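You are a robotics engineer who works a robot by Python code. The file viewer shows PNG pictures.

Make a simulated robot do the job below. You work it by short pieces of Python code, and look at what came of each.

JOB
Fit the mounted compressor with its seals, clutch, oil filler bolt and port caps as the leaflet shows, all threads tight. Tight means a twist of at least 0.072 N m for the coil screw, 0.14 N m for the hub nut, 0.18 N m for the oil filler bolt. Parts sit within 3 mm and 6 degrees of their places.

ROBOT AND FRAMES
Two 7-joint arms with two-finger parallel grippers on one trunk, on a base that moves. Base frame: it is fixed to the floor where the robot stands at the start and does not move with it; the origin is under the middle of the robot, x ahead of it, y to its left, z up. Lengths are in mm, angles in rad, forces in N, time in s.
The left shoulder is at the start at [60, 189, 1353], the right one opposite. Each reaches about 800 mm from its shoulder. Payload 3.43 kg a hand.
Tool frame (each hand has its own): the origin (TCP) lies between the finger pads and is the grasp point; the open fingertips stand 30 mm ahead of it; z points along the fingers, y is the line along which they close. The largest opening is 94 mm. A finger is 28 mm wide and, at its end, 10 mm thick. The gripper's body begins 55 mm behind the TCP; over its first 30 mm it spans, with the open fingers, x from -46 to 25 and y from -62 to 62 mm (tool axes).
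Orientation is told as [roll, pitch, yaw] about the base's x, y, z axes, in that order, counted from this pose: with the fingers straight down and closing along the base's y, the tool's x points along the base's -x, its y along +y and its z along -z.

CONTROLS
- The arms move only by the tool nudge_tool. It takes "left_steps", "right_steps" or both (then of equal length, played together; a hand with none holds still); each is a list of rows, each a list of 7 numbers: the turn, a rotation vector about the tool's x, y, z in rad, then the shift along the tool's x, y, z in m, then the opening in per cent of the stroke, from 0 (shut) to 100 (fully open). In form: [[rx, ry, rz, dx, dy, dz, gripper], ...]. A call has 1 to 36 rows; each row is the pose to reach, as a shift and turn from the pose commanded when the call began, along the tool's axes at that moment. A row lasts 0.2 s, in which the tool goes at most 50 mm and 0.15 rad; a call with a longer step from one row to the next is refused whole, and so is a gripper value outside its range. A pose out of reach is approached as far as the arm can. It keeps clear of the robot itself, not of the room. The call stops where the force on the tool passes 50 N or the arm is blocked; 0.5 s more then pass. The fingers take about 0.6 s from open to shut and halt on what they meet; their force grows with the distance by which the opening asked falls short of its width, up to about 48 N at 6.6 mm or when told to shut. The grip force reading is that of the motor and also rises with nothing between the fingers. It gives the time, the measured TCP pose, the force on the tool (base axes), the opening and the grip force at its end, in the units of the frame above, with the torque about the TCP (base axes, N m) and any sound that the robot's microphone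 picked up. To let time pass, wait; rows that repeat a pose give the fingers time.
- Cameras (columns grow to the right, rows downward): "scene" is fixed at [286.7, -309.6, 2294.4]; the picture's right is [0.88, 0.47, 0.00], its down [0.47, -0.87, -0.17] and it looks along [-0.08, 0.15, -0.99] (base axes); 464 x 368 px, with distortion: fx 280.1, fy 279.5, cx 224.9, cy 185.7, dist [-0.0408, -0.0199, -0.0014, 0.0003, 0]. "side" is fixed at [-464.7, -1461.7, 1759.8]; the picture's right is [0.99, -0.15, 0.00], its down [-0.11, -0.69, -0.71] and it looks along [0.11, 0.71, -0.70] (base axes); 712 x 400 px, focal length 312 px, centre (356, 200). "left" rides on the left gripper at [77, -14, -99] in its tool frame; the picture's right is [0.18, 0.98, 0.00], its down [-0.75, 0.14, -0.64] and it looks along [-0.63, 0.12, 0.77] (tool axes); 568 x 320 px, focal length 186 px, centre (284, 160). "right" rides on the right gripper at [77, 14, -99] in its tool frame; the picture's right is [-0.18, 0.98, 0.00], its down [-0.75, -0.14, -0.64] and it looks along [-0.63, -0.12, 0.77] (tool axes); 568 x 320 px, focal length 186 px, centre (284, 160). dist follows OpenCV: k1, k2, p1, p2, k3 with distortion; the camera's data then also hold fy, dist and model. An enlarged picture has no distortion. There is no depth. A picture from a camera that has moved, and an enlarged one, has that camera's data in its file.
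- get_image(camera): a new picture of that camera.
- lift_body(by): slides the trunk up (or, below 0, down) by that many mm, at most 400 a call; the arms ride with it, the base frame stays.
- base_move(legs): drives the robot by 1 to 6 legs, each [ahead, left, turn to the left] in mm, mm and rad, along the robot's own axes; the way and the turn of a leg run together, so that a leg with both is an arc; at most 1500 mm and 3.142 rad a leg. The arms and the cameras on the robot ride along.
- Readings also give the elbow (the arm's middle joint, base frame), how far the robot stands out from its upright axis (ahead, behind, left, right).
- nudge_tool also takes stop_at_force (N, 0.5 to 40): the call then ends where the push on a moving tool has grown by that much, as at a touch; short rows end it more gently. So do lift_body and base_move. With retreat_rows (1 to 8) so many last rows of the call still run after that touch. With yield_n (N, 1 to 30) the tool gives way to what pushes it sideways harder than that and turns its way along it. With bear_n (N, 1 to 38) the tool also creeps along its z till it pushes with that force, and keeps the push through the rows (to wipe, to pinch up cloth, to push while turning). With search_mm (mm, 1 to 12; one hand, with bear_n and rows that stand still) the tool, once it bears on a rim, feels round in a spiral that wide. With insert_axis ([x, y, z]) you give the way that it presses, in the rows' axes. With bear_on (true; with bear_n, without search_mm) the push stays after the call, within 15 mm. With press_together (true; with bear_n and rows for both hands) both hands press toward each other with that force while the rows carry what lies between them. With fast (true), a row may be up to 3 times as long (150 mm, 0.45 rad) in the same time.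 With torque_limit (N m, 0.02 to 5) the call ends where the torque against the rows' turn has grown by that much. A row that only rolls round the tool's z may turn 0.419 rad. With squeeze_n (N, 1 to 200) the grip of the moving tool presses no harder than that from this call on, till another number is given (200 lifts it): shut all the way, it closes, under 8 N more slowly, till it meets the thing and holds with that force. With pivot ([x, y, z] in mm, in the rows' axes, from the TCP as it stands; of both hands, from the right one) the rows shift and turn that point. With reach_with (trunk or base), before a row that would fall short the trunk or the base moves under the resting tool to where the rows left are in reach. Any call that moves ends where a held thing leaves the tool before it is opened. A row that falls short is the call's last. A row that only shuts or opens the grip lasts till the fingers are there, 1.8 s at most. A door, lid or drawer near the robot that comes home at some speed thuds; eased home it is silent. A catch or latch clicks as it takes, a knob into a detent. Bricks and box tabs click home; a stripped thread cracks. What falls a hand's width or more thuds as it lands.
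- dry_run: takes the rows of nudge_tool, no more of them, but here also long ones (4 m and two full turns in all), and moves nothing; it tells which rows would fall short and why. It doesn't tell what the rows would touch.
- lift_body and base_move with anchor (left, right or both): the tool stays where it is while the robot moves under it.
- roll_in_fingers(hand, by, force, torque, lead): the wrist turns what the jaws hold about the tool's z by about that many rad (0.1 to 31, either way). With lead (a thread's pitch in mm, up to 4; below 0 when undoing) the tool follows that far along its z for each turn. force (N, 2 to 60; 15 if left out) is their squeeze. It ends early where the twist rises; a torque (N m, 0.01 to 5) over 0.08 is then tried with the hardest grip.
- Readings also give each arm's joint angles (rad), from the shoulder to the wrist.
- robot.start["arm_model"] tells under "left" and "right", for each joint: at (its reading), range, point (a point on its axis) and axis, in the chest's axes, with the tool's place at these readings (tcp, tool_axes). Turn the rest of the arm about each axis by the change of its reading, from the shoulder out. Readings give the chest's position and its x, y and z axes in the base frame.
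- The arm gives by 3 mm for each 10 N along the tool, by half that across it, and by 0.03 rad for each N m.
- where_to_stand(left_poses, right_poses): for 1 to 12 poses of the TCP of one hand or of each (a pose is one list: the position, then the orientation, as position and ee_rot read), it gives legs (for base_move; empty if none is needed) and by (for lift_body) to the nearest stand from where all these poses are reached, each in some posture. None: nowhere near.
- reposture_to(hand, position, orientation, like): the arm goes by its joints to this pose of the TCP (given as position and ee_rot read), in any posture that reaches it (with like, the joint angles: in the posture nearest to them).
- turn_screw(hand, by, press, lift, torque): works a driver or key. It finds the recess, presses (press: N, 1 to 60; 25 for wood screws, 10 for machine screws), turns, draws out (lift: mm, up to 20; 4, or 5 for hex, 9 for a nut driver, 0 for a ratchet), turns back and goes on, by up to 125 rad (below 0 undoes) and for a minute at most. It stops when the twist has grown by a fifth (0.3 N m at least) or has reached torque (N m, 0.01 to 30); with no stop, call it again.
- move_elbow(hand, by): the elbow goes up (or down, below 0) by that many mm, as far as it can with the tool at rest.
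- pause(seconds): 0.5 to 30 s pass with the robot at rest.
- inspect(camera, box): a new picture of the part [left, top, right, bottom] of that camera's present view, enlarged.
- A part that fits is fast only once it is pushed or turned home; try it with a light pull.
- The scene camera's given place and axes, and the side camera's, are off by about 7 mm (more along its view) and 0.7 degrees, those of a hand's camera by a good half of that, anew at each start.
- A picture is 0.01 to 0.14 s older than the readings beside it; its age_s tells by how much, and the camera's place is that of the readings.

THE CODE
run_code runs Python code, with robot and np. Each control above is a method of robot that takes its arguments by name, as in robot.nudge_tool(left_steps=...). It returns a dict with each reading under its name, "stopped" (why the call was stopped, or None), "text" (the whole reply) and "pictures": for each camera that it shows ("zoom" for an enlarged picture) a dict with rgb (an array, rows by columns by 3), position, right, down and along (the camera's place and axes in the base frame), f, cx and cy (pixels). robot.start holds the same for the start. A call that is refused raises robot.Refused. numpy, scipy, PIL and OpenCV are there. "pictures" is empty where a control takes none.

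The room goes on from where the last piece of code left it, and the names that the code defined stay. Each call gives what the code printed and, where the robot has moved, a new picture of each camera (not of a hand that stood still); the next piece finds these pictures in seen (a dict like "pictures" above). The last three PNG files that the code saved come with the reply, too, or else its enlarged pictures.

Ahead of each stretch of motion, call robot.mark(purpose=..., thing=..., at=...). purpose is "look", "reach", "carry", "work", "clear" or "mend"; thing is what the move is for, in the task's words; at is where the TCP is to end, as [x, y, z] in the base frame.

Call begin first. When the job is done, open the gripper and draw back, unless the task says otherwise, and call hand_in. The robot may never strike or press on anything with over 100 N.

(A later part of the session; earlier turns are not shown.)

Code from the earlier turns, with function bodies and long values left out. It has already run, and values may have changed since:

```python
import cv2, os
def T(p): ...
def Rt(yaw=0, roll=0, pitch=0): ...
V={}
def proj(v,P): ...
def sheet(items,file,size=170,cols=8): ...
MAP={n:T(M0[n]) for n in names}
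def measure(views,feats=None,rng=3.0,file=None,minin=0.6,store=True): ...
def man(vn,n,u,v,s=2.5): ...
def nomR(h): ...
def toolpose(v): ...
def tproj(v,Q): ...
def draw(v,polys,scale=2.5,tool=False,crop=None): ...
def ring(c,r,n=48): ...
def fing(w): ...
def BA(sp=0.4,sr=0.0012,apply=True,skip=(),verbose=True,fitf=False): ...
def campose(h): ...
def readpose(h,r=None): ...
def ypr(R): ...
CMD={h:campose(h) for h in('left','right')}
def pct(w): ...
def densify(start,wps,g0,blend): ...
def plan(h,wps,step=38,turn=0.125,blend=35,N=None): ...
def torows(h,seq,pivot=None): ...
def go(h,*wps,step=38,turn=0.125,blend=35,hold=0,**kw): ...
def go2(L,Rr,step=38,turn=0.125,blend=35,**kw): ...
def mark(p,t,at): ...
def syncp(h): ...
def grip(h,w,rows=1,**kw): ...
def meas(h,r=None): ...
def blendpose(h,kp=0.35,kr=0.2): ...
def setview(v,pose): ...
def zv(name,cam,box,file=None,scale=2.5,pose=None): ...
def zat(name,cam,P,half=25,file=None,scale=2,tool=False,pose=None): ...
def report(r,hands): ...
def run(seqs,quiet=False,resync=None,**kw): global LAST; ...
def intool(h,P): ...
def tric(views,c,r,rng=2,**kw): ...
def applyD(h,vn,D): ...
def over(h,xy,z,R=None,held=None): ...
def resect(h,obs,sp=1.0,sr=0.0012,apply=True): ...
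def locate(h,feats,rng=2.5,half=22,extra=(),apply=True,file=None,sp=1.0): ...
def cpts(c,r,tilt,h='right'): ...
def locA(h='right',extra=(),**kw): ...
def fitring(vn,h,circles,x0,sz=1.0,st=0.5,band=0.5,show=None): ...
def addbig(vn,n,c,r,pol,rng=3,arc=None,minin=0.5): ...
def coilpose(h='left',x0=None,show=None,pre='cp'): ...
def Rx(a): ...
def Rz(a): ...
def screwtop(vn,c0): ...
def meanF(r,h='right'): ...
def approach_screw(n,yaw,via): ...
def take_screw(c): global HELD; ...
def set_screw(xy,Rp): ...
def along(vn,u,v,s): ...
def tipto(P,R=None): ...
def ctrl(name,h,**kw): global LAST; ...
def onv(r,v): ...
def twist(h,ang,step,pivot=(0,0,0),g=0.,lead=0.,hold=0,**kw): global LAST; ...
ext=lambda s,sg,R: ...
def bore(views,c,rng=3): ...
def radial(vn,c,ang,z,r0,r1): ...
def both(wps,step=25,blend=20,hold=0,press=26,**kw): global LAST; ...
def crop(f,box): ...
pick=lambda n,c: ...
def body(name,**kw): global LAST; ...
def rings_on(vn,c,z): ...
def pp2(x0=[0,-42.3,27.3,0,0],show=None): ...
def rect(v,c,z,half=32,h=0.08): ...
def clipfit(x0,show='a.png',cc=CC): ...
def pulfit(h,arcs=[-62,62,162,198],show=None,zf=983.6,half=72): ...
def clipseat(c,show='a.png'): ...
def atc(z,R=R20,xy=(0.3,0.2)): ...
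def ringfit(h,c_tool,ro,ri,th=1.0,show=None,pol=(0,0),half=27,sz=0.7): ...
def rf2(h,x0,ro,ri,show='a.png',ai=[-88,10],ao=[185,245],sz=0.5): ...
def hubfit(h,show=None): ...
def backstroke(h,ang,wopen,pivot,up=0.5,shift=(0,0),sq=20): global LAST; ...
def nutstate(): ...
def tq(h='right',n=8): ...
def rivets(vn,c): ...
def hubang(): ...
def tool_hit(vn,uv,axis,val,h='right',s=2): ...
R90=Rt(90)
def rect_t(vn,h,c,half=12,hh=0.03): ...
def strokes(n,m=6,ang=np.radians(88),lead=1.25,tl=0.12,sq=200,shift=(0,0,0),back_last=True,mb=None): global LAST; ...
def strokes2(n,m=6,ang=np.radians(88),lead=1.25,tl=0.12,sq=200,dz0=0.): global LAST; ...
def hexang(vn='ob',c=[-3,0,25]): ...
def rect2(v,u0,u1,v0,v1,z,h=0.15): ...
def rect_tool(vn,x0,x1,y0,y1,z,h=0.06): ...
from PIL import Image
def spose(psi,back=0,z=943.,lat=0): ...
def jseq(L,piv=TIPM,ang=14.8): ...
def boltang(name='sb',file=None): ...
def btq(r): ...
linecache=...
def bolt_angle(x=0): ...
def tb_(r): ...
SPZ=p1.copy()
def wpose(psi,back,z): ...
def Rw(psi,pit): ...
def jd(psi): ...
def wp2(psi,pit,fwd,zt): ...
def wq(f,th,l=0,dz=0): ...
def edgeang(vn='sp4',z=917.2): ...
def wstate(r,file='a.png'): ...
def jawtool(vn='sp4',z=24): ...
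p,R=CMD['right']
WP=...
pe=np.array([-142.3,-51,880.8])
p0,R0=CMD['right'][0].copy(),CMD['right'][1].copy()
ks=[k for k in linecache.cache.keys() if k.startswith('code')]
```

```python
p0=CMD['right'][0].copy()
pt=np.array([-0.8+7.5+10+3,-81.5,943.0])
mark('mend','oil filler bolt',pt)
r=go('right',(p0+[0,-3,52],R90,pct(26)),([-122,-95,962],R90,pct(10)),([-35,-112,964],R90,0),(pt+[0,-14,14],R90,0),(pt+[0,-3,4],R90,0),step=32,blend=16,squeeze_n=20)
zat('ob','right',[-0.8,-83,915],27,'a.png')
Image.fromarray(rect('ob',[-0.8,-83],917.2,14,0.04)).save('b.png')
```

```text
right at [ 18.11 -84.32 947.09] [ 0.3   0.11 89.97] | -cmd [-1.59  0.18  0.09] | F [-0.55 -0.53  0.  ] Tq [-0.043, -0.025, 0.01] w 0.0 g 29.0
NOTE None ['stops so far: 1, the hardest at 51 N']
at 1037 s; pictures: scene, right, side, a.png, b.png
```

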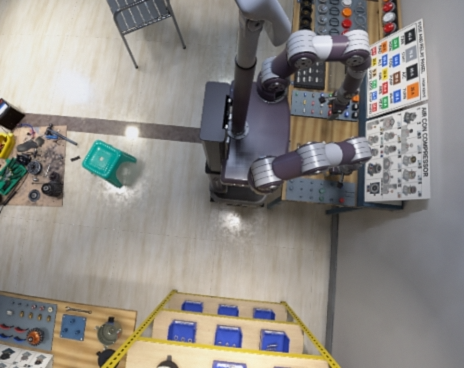

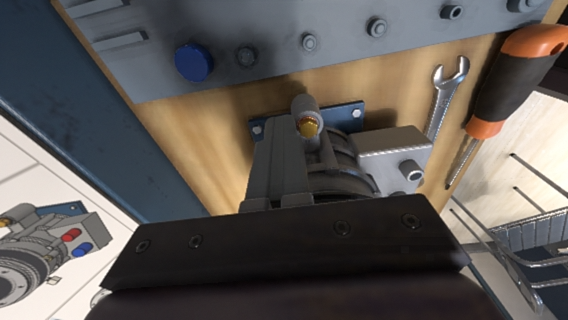

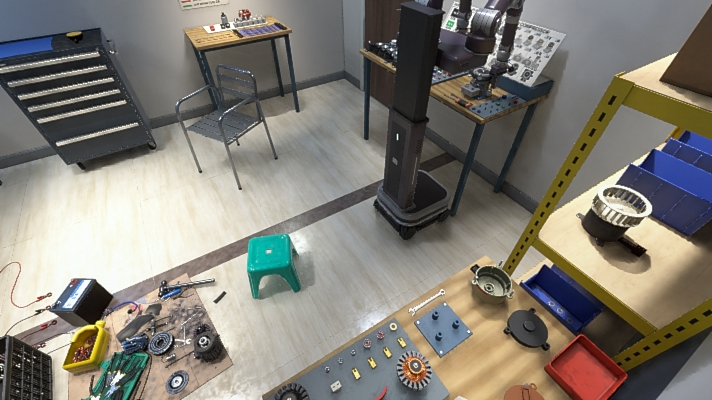

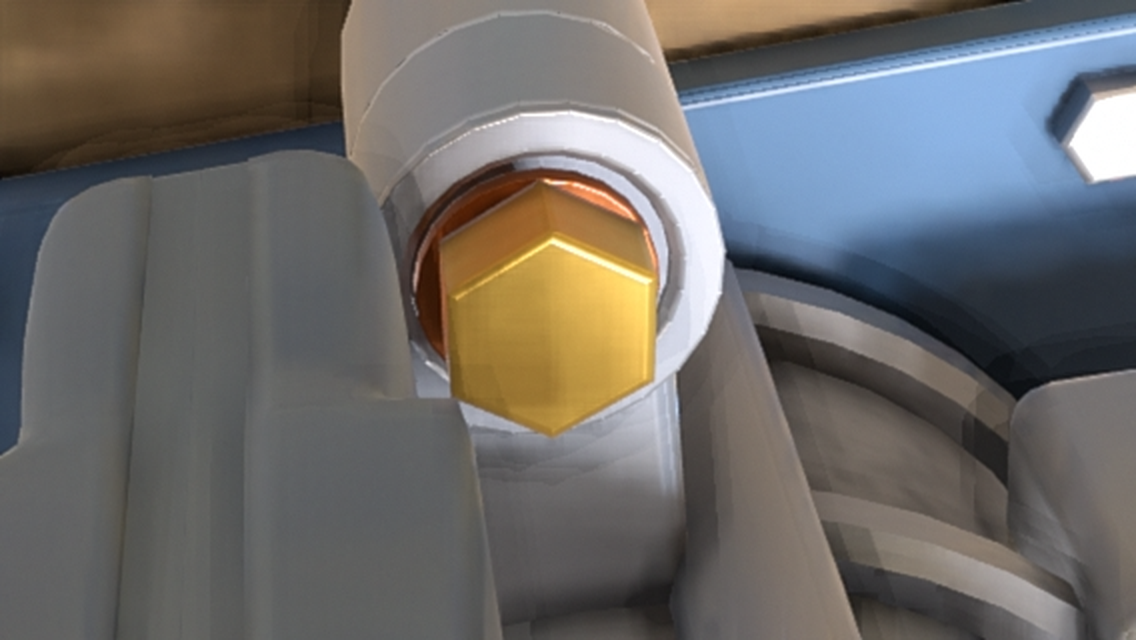

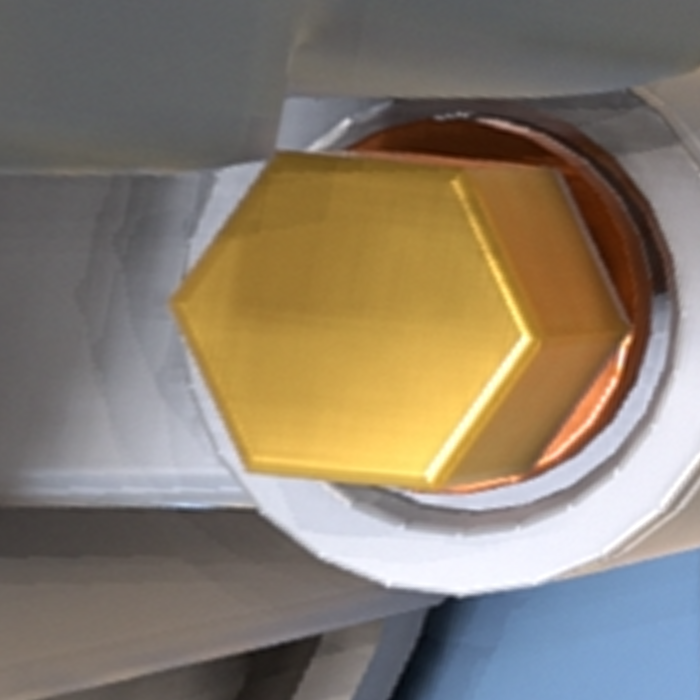

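```python
mark('work','oil filler bolt',[18,-88,942.5])
r=run({'right':[(np.array(q,float),R90,0) for q in [(19.7,-82,942.8),(18.5,-81.8,942.5),(16,-81.8,942.5),(13.5,-81.8,942.5),(13.5,-81.8,942.5),(13.5,-81.8,942.5)]]},stop_at_force=25);print(meanF(r))
r=run({'right':[(np.array([13.5,v,942.5]),R90,0) for v in (-84,-86.5,-89,-91,-91,-91)]});print(meanF(r))
zat('ob','right',[-0.8,-83,915],27,'a.png',pose=meas('right'))
```

```text
right at [ 15.35 -80.8  942.72] [-0.22  0.02 90.04] | -cmd [1.85 1.   0.22] | F [ 4.38  1.62 -2.2 ] Tq [0.001, -0.152, -0.03] w 0.0 g 28.9
NOTE None ['stops so far: 1, the hardest at 51 N']
[ 2.83 -0.45 -0.36]
right at [ 15.43 -89.31 943.46] [-0.32 -0.09 89.95] | -cmd [1.93 1.69 0.96] | F [ 3.74  3.95 -1.8 ] Tq [0.078, -0.098, -0.05] w 0.0 g 29.2
NOTE None ['stops so far: 1, the hardest at 51 N']
[ 3.8   3.14 -0.91]
at 1040 s; pictures: scene, right, side, a.png
```

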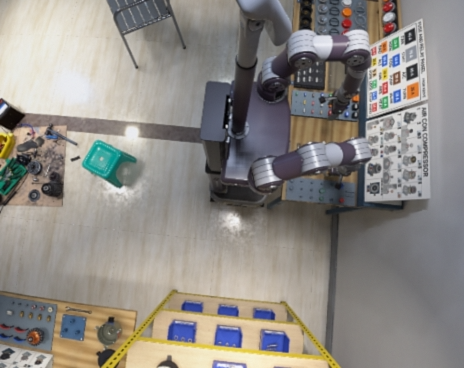

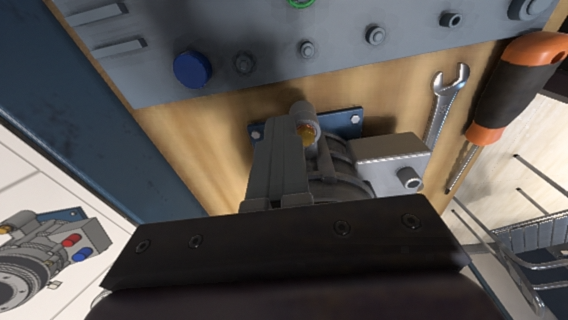

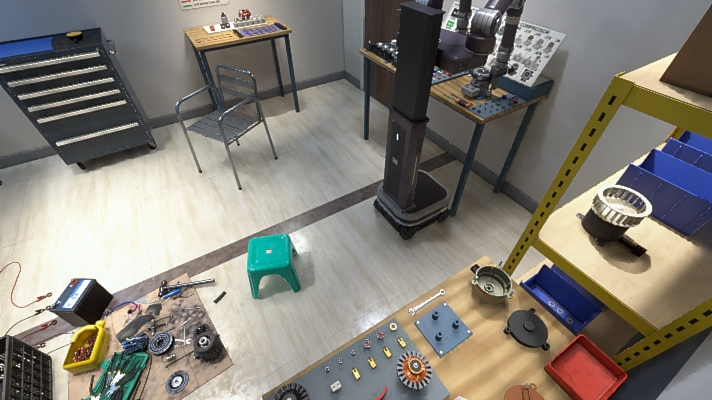

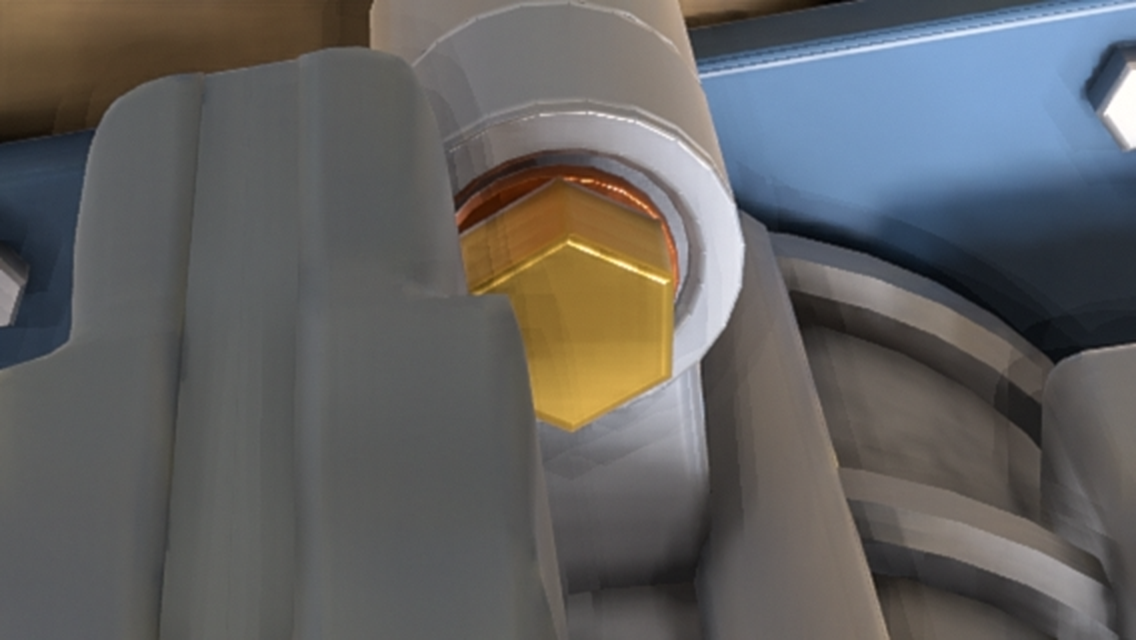

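```python
F0=np.array([-0.4,-0.3,-0.1])
def bang(file=None):
    ps=meas('right');zat('ob','right',[-0.8,-83,915],27,pose=ps)
    im=rect('ob',[-0.8,-83],917.2,14,0.04)
    if file: Image.fromarray(im).save(file)
    f=im.astype(np.float32);m=((f[...,0]-f[...,2])/(f.sum(-1)+1)>0.17)&(f[...,1]/(f[...,0]+1)>0.66)
    m=cv2.GaussianBlur(m.astype(np.float32),(0,0),3);gx=cv2.Sobel(m,cv2.CV_32F,1,0);gy=cv2.Sobel(m,cv2.CV_32F,0,1)
    Y,X=np.mgrid[:700,:700];w=np.hypot(gx,gy)*((Y>375)&(X<420)&(X>120)&(Y<560))
    a=np.degrees(np.angle((w*np.exp(6j*np.arctan2(gy,gx))).sum())/6);b=(-a)%60
    return round(float(b),1),im
def thumb(q,n=3):
    p=CMD['right'][0].copy();q=np.array(q,float)
    r=run({'right':[(p+(q-p)*(i+1)/n,R90,0) for i in range(n)]+[(q,R90,0)]*2},quiet=True)
    if r['stopped']: return None
    F=meanF(r)-F0;b,im=bang();IMS.append(im)
    print('cmd',q,'tcp',meas('right')[0],'F',F,'|F|',np.linalg.norm(F).round(1),'twist',round(F[1]*0.0075,3),'bolt',b,'t',r['time']);return F
IMS=[];b,im=bang();IMS.append(im);print(b)
F=thumb([4,-94,941.3],4)
Image.fromarray(np.hstack(IMS)).save('b.png')
```

```text
23.5
cmd [  4.  -94.  941.3] tcp [ 12.9  -89.21 944.1 ] F [15.94  8.83 -0.37] |F| 18.2 twist 0.066 bolt 24.6 t 1041.5
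at 1042 s; pictures: scene, side, b.png
```

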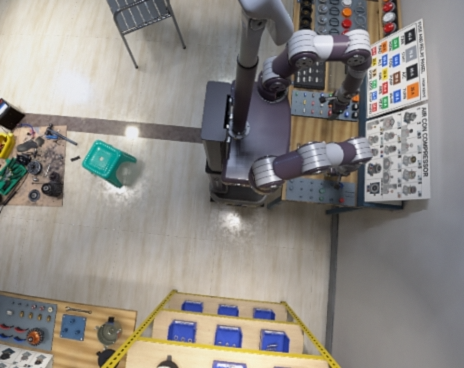

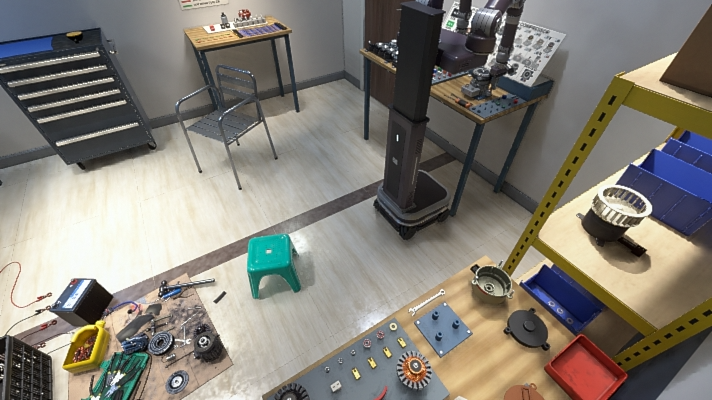

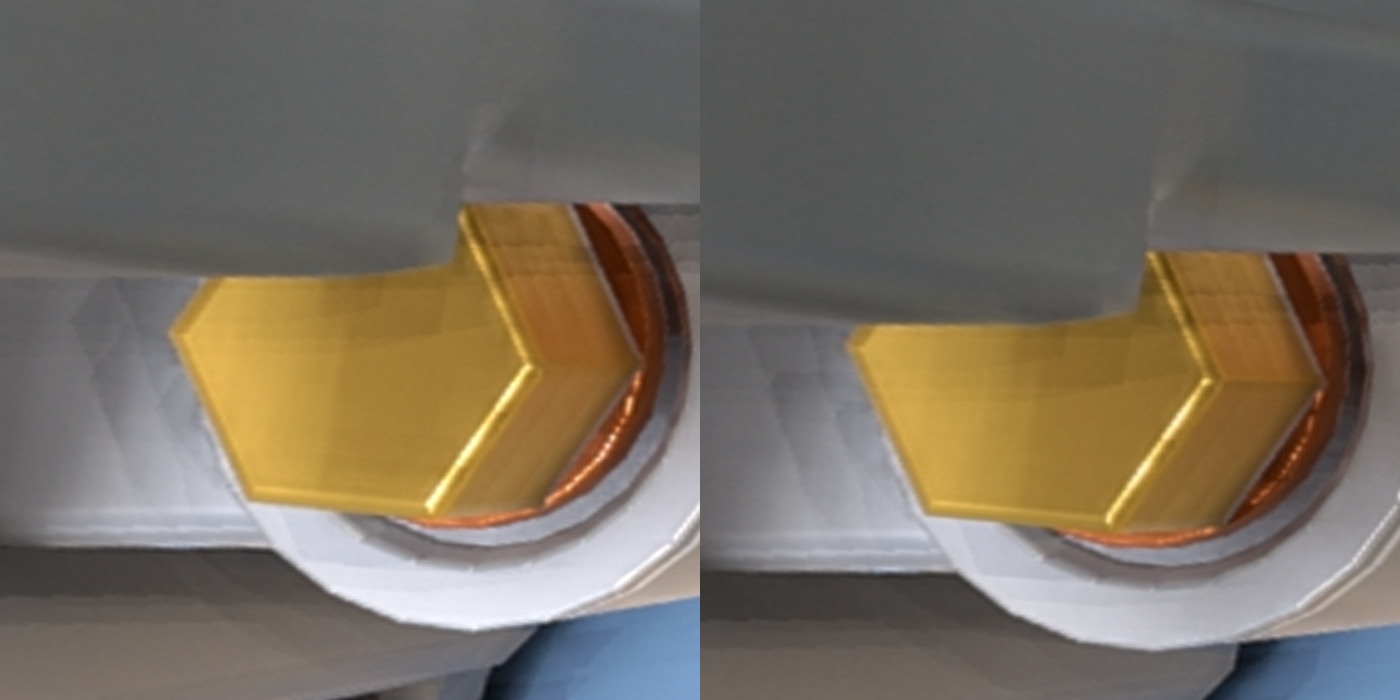

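```python
F=thumb([-4.5,-99.5,937.8],4)
zat('ss','side',[0,-83,920],12,'a.png')
Image.fromarray(np.hstack(IMS[-2:])).save('b.png')
```

```text
cmd [ -4.5 -99.5 937.8] tcp [ 12.04 -90.18 942.57] F [25.01 22.37  6.45] |F| 34.2 twist 0.168 bolt 23.6 t 1042.8
at 1043 s; pictures: scene, side, a.png, b.png
```

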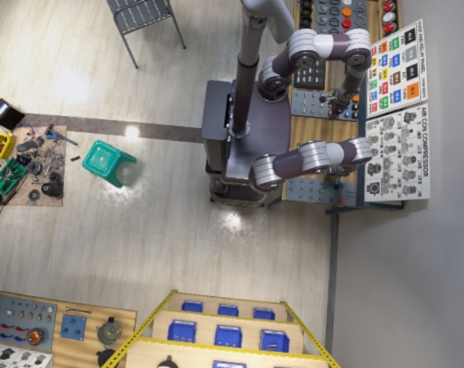

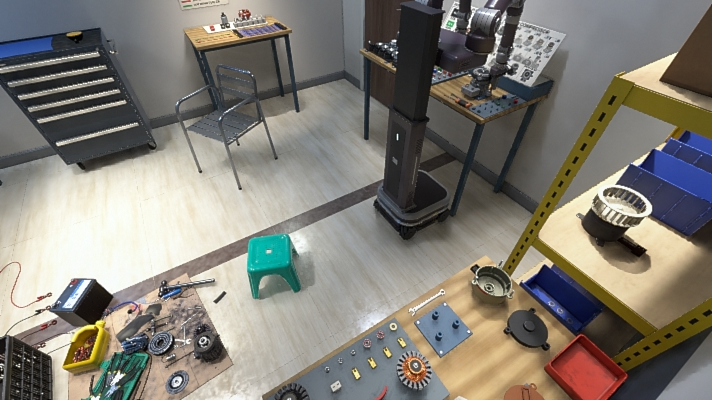

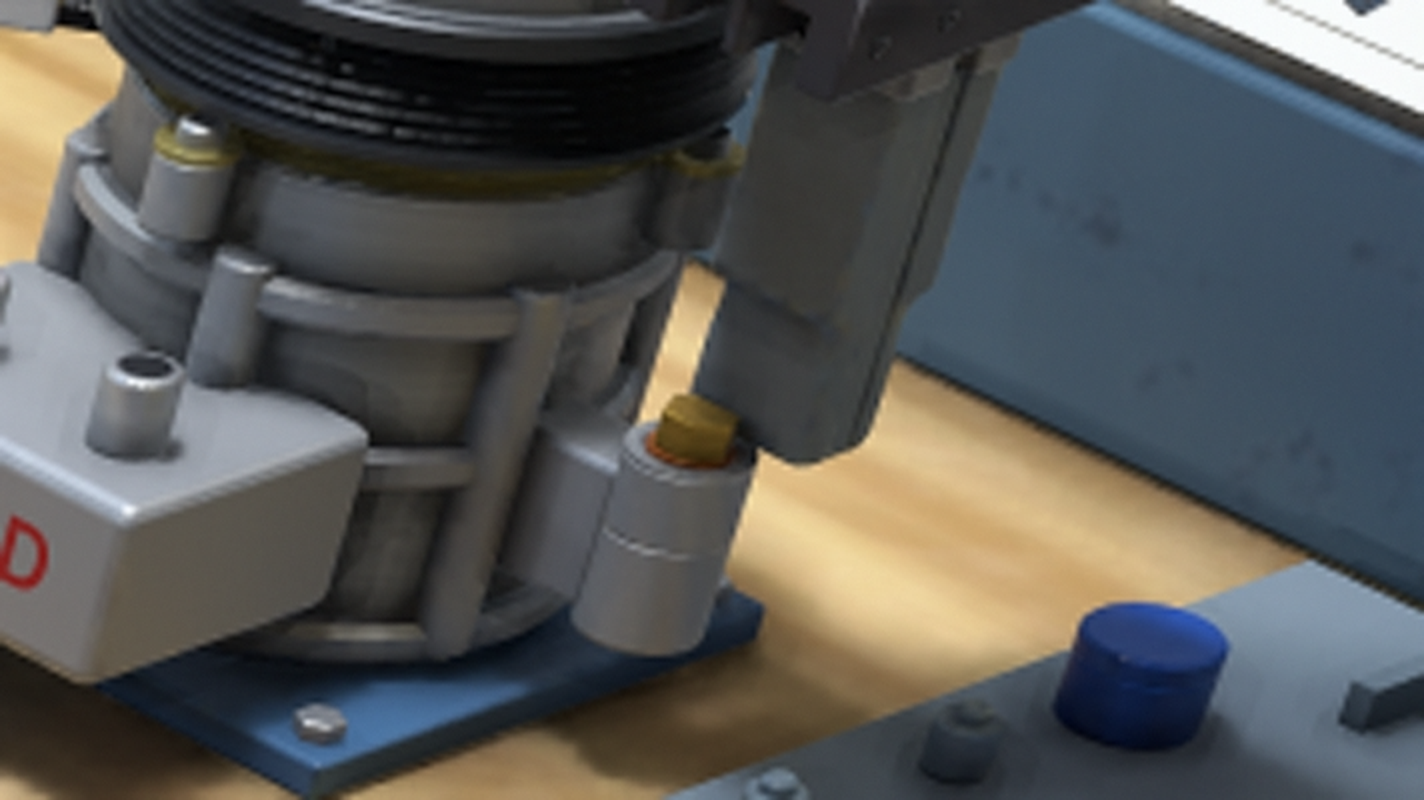

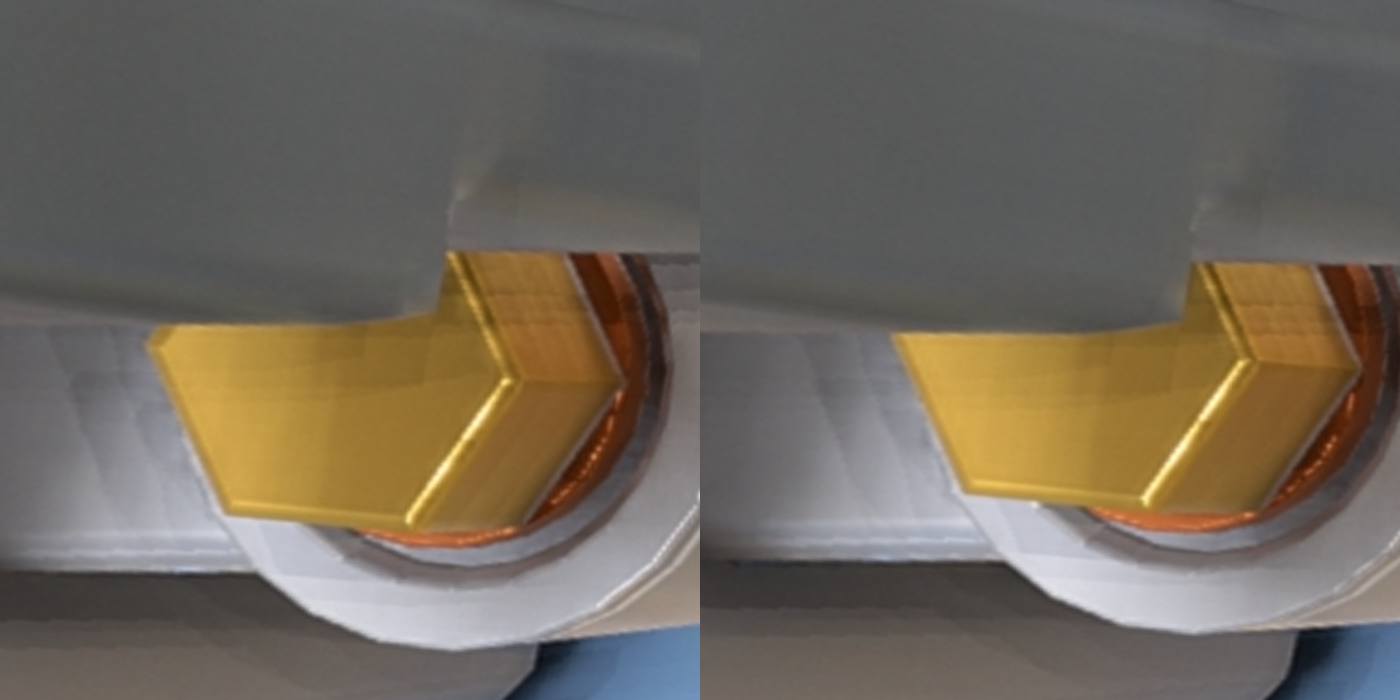

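```python
F=thumb([-9,-101.3,937.6],3)
Image.fromarray(np.hstack(IMS[-2:])).save('b.png')
```

```text
cmd [  -9.  -101.3  937.6] tcp [ 10.46 -90.33 944.17] F [31.26 27.67  3.26] |F| 41.9 twist 0.208 bolt 24.3 t 1043.9
at 1044 s; pictures: scene, side, b.png
```

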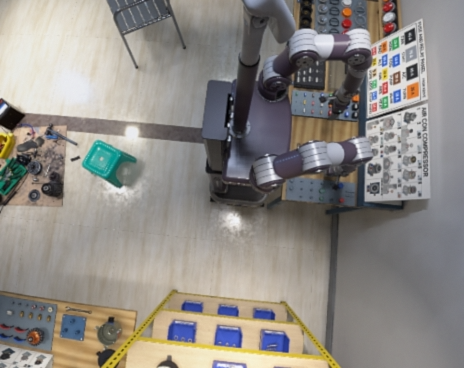

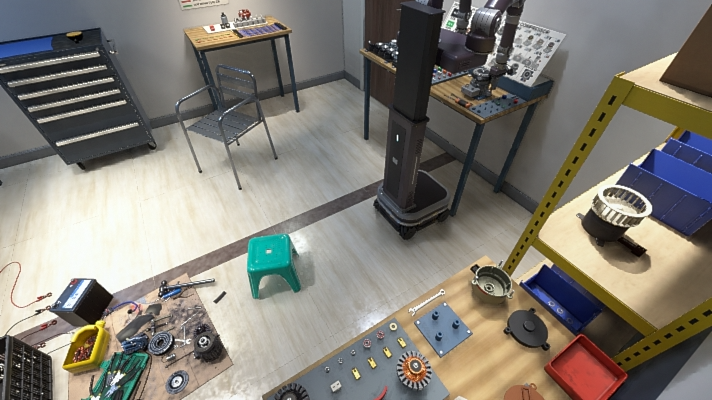

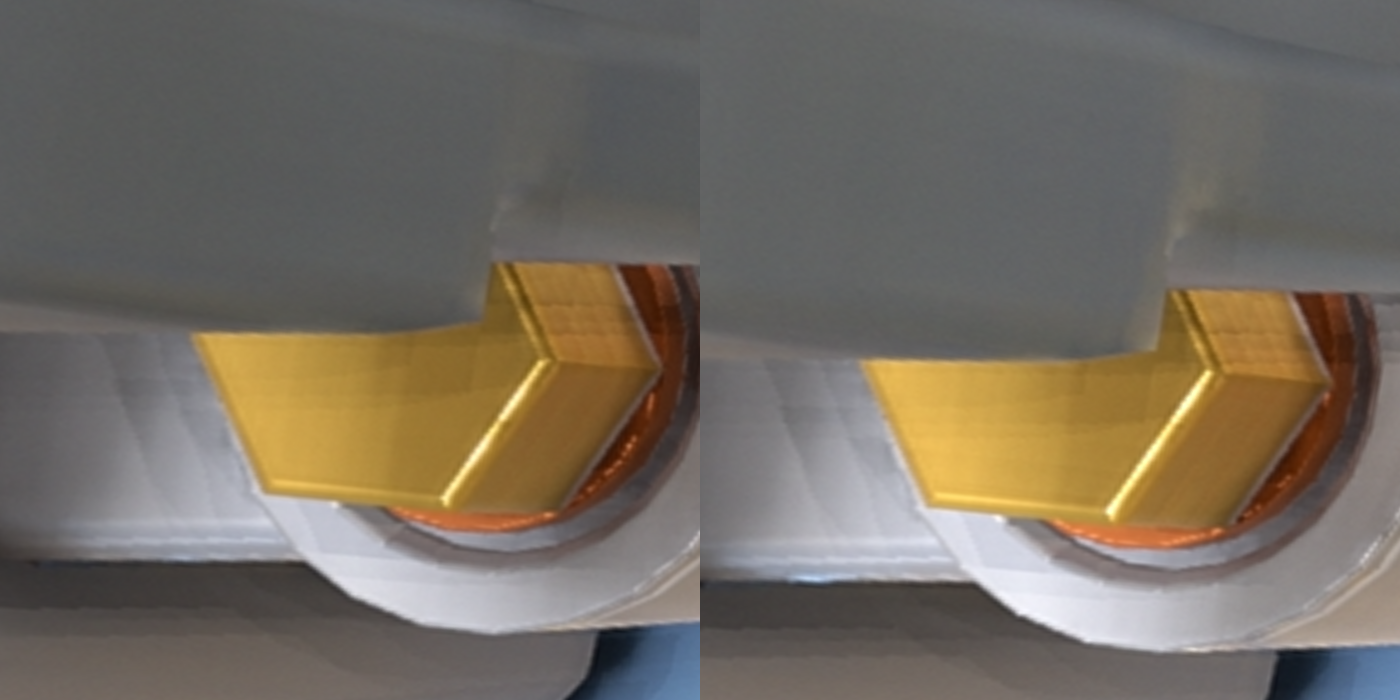

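```python
F=thumb([-9.2,-102.9,937.6],2)
Image.fromarray(np.hstack(IMS[-2:])).save('b.png')
zat('ss','side',[0,-83,920],12,'a.png')
```

```text
cmd [  -9.2 -102.9  937.6] tcp [ 10.59 -93.79 944.35] F [31.92 24.63  3.18] |F| 40.4 twist 0.185 bolt 24.2 t 1045.2
at 1045 s; pictures: scene, right, side, b.png, a.png
```

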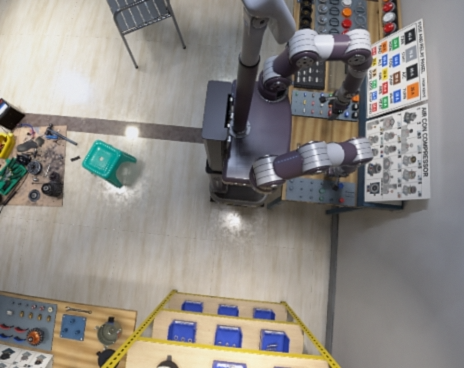

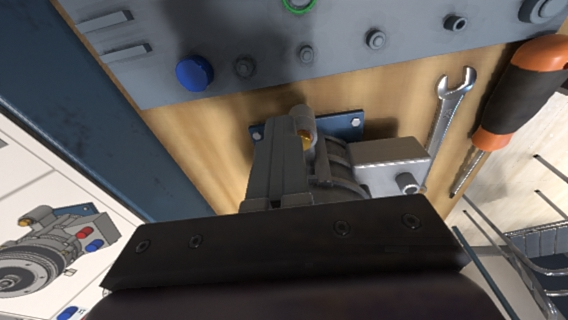

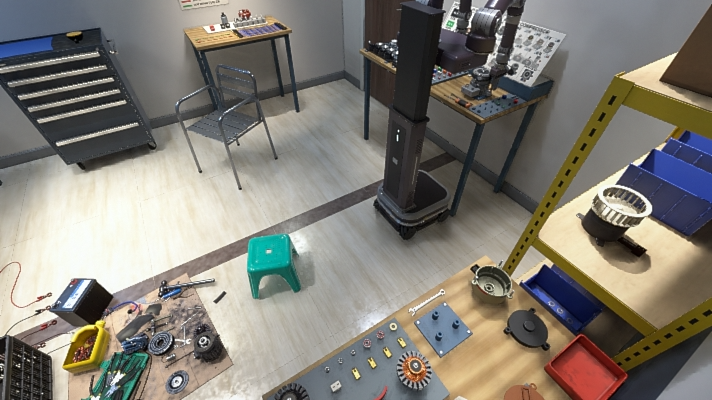

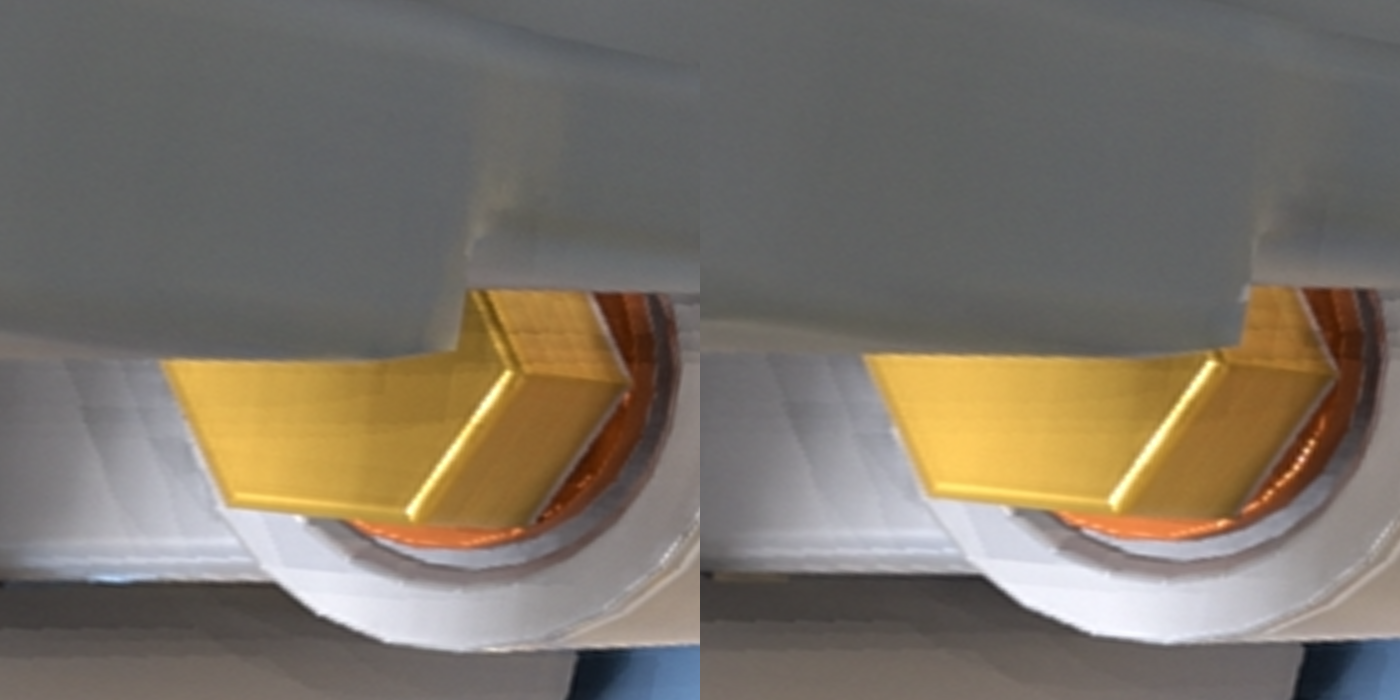

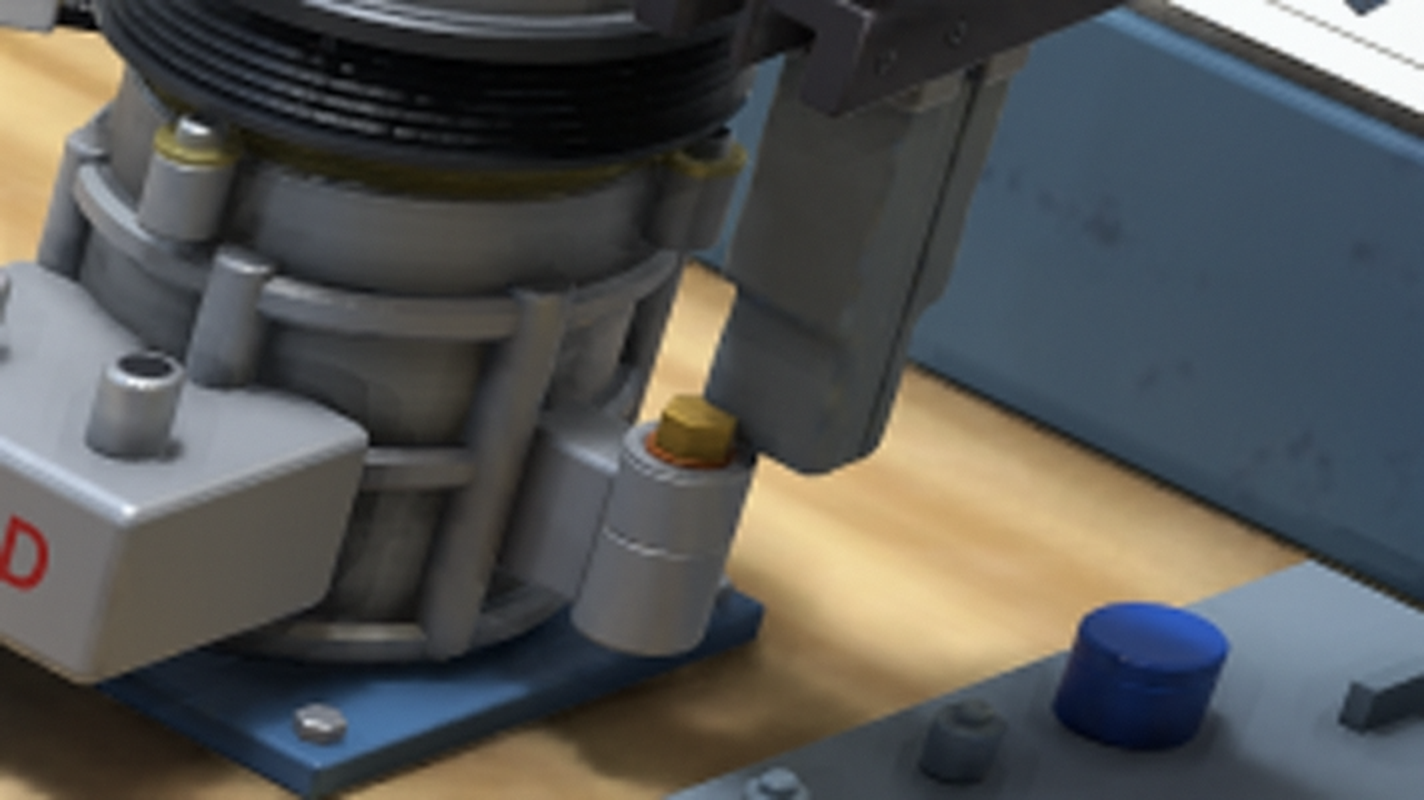

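```python
p=CMD['right'][0].copy();q=np.array([16.5,-94.5,944.5])
mark('clear','oil filler bolt',q+[5,-8,8])
r=run({'right':[(p+(q-p)*k,R90,0) for k in (0.25,0.55,0.85)]+[(q+[3,-1,1],R90,0)]},quiet=True)
RO=Rt(75);po=np.r_[MAP['oS'][:2]-(RO@np.array([3.,0,0]))[:2],895.]
mark('reach','large O-ring',po)
r=go('right',(q+[3,-22,6],Rt(87),pct(12)),(po+[0,6,32],RO,pct(33)),(po+[0,0,13],RO,pct(33)),step=24,blend=14)
zat('oS','right',MAP['oS'],27,'a.png')
Image.fromarray(rect('oS',MAP['oS'],865.4,18,0.045)).save('b.png')
z=robot.get_image(camera='right')['pictures']['right']['rgb']
zat('ss','side',[-12,-185,865],9,'c.png')
```

```text
right at [ -12.23 -167.09  908.43] [ 0.29 -0.11 75.19] | -cmd [-0.87 -0.91  0.43] | F [-0.17 -0.91  1.5 ] Tq [0.009, -0.004, -0.03] w 32.7 g 0.1
NOTE None ['stops so far: 1, the hardest at 51 N']
at 1048 s; pictures: scene, right, side, a.png, b.png, c.png
```

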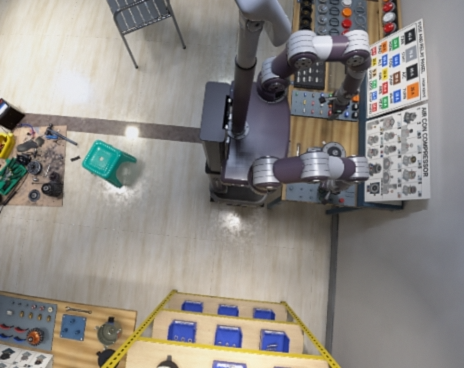

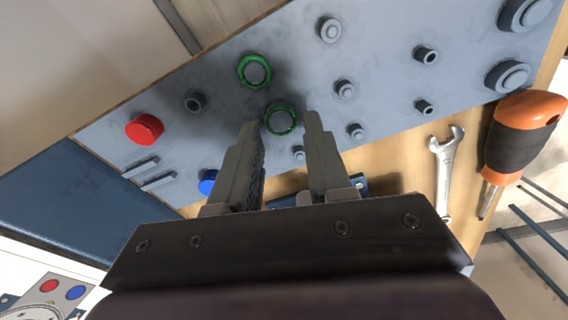

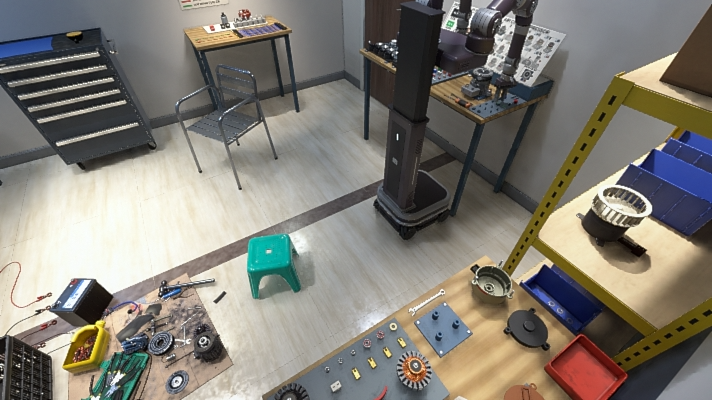

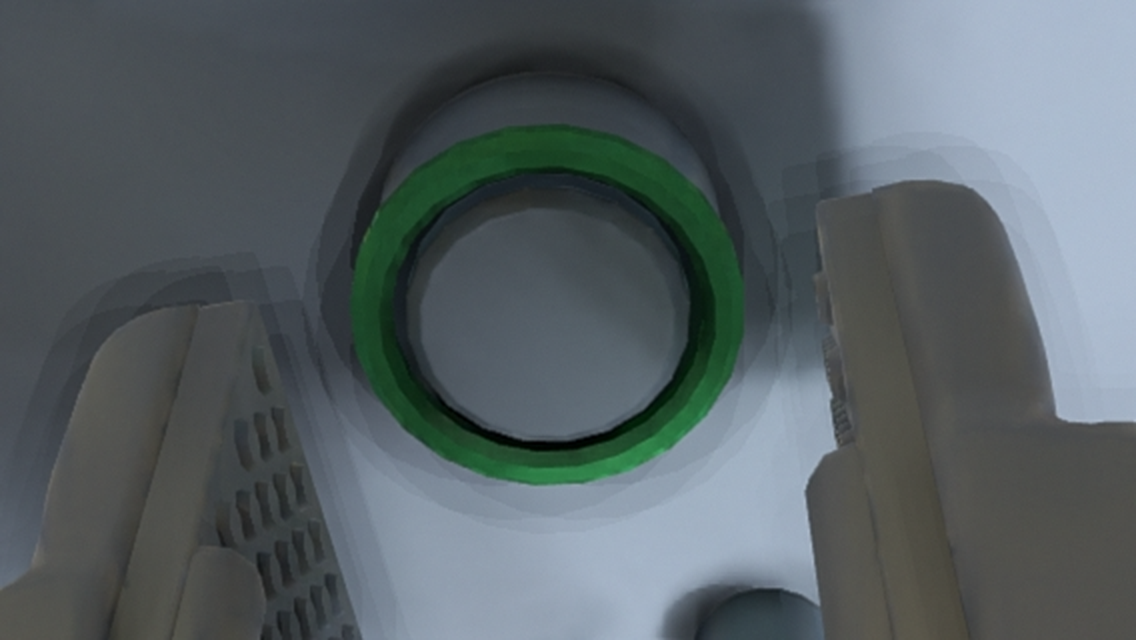

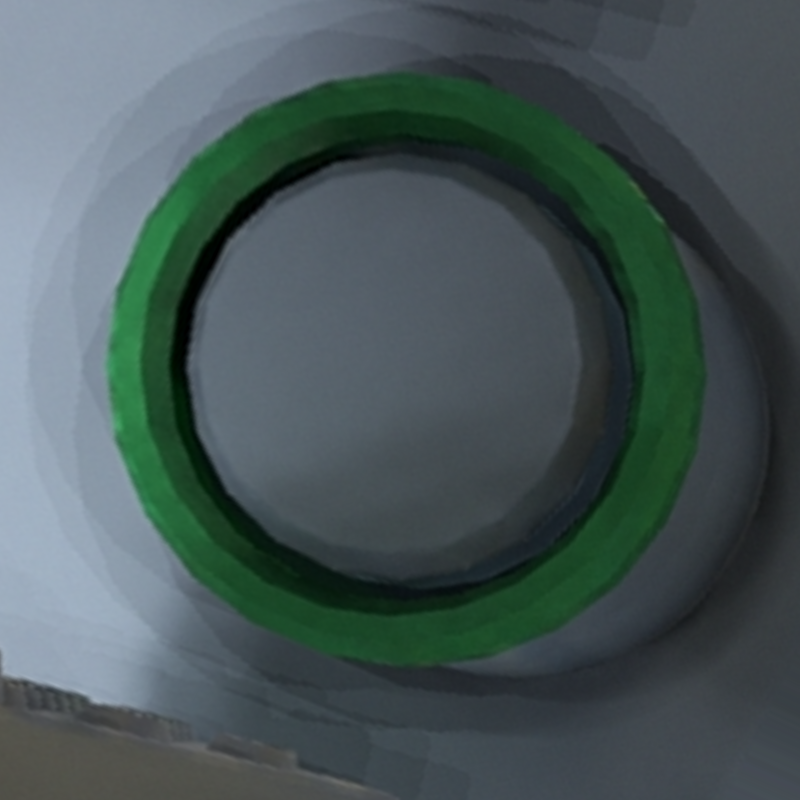

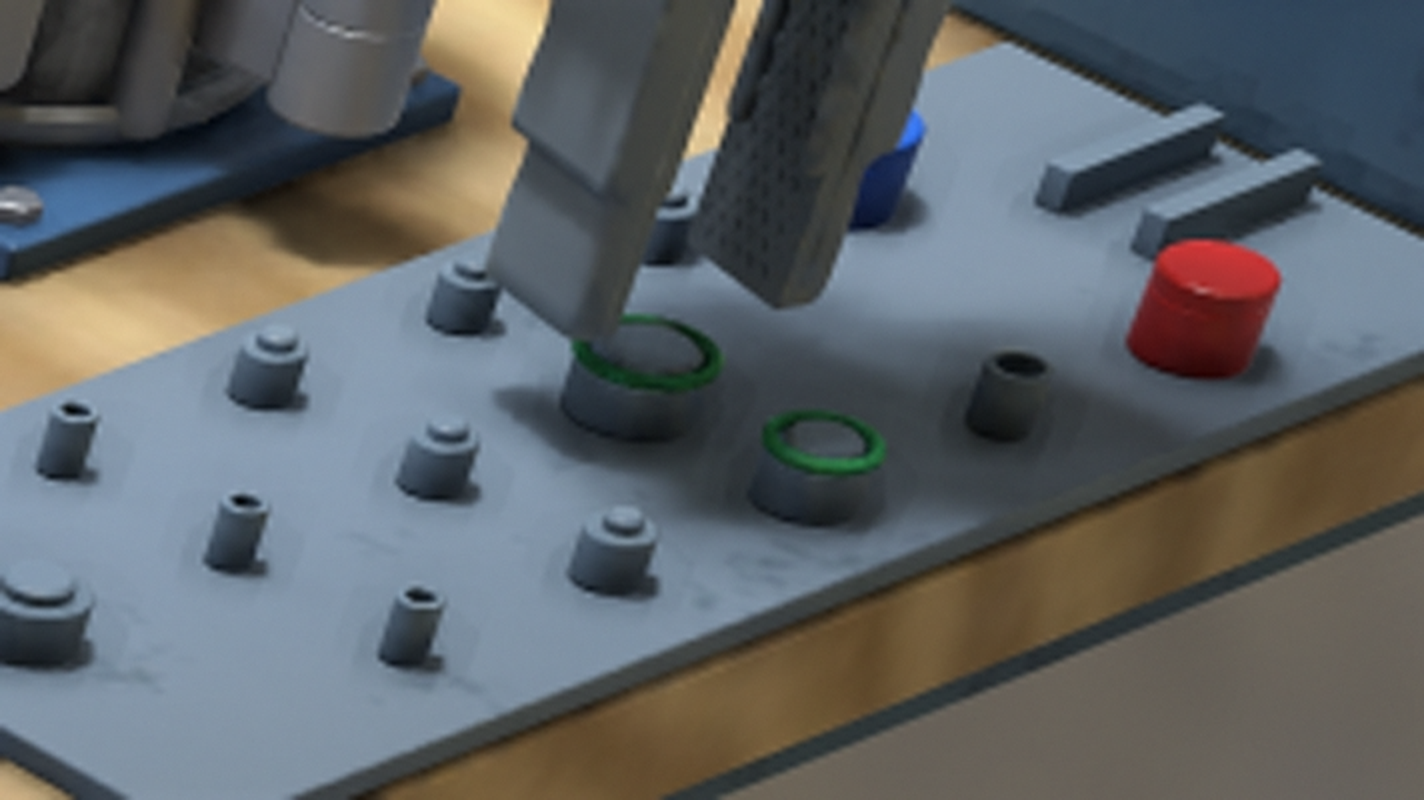

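```python
def shot(cam,box,file,sc=2,rot=0):
    z=robot.inspect(camera=cam,box=[float(b) for b in box])['pictures']['zoom']['rgb'];z=np.rot90(z,rot).copy()
    Image.fromarray(z).resize((int(z.shape[1]*sc),int(z.shape[0]*sc)),Image.LANCZOS).save(file)
shot('scene',[362,128,392,172],'a.png',2.5,1)
shot('side',[490,55,545,90],'b.png',2)
im=Image.open('leaf2.png').crop((400,440,860,620));im.resize((1380,540),Image.LANCZOS).save('c.png')
```

```text
at 1048 s; pictures: a.png, b.png, c.png
```

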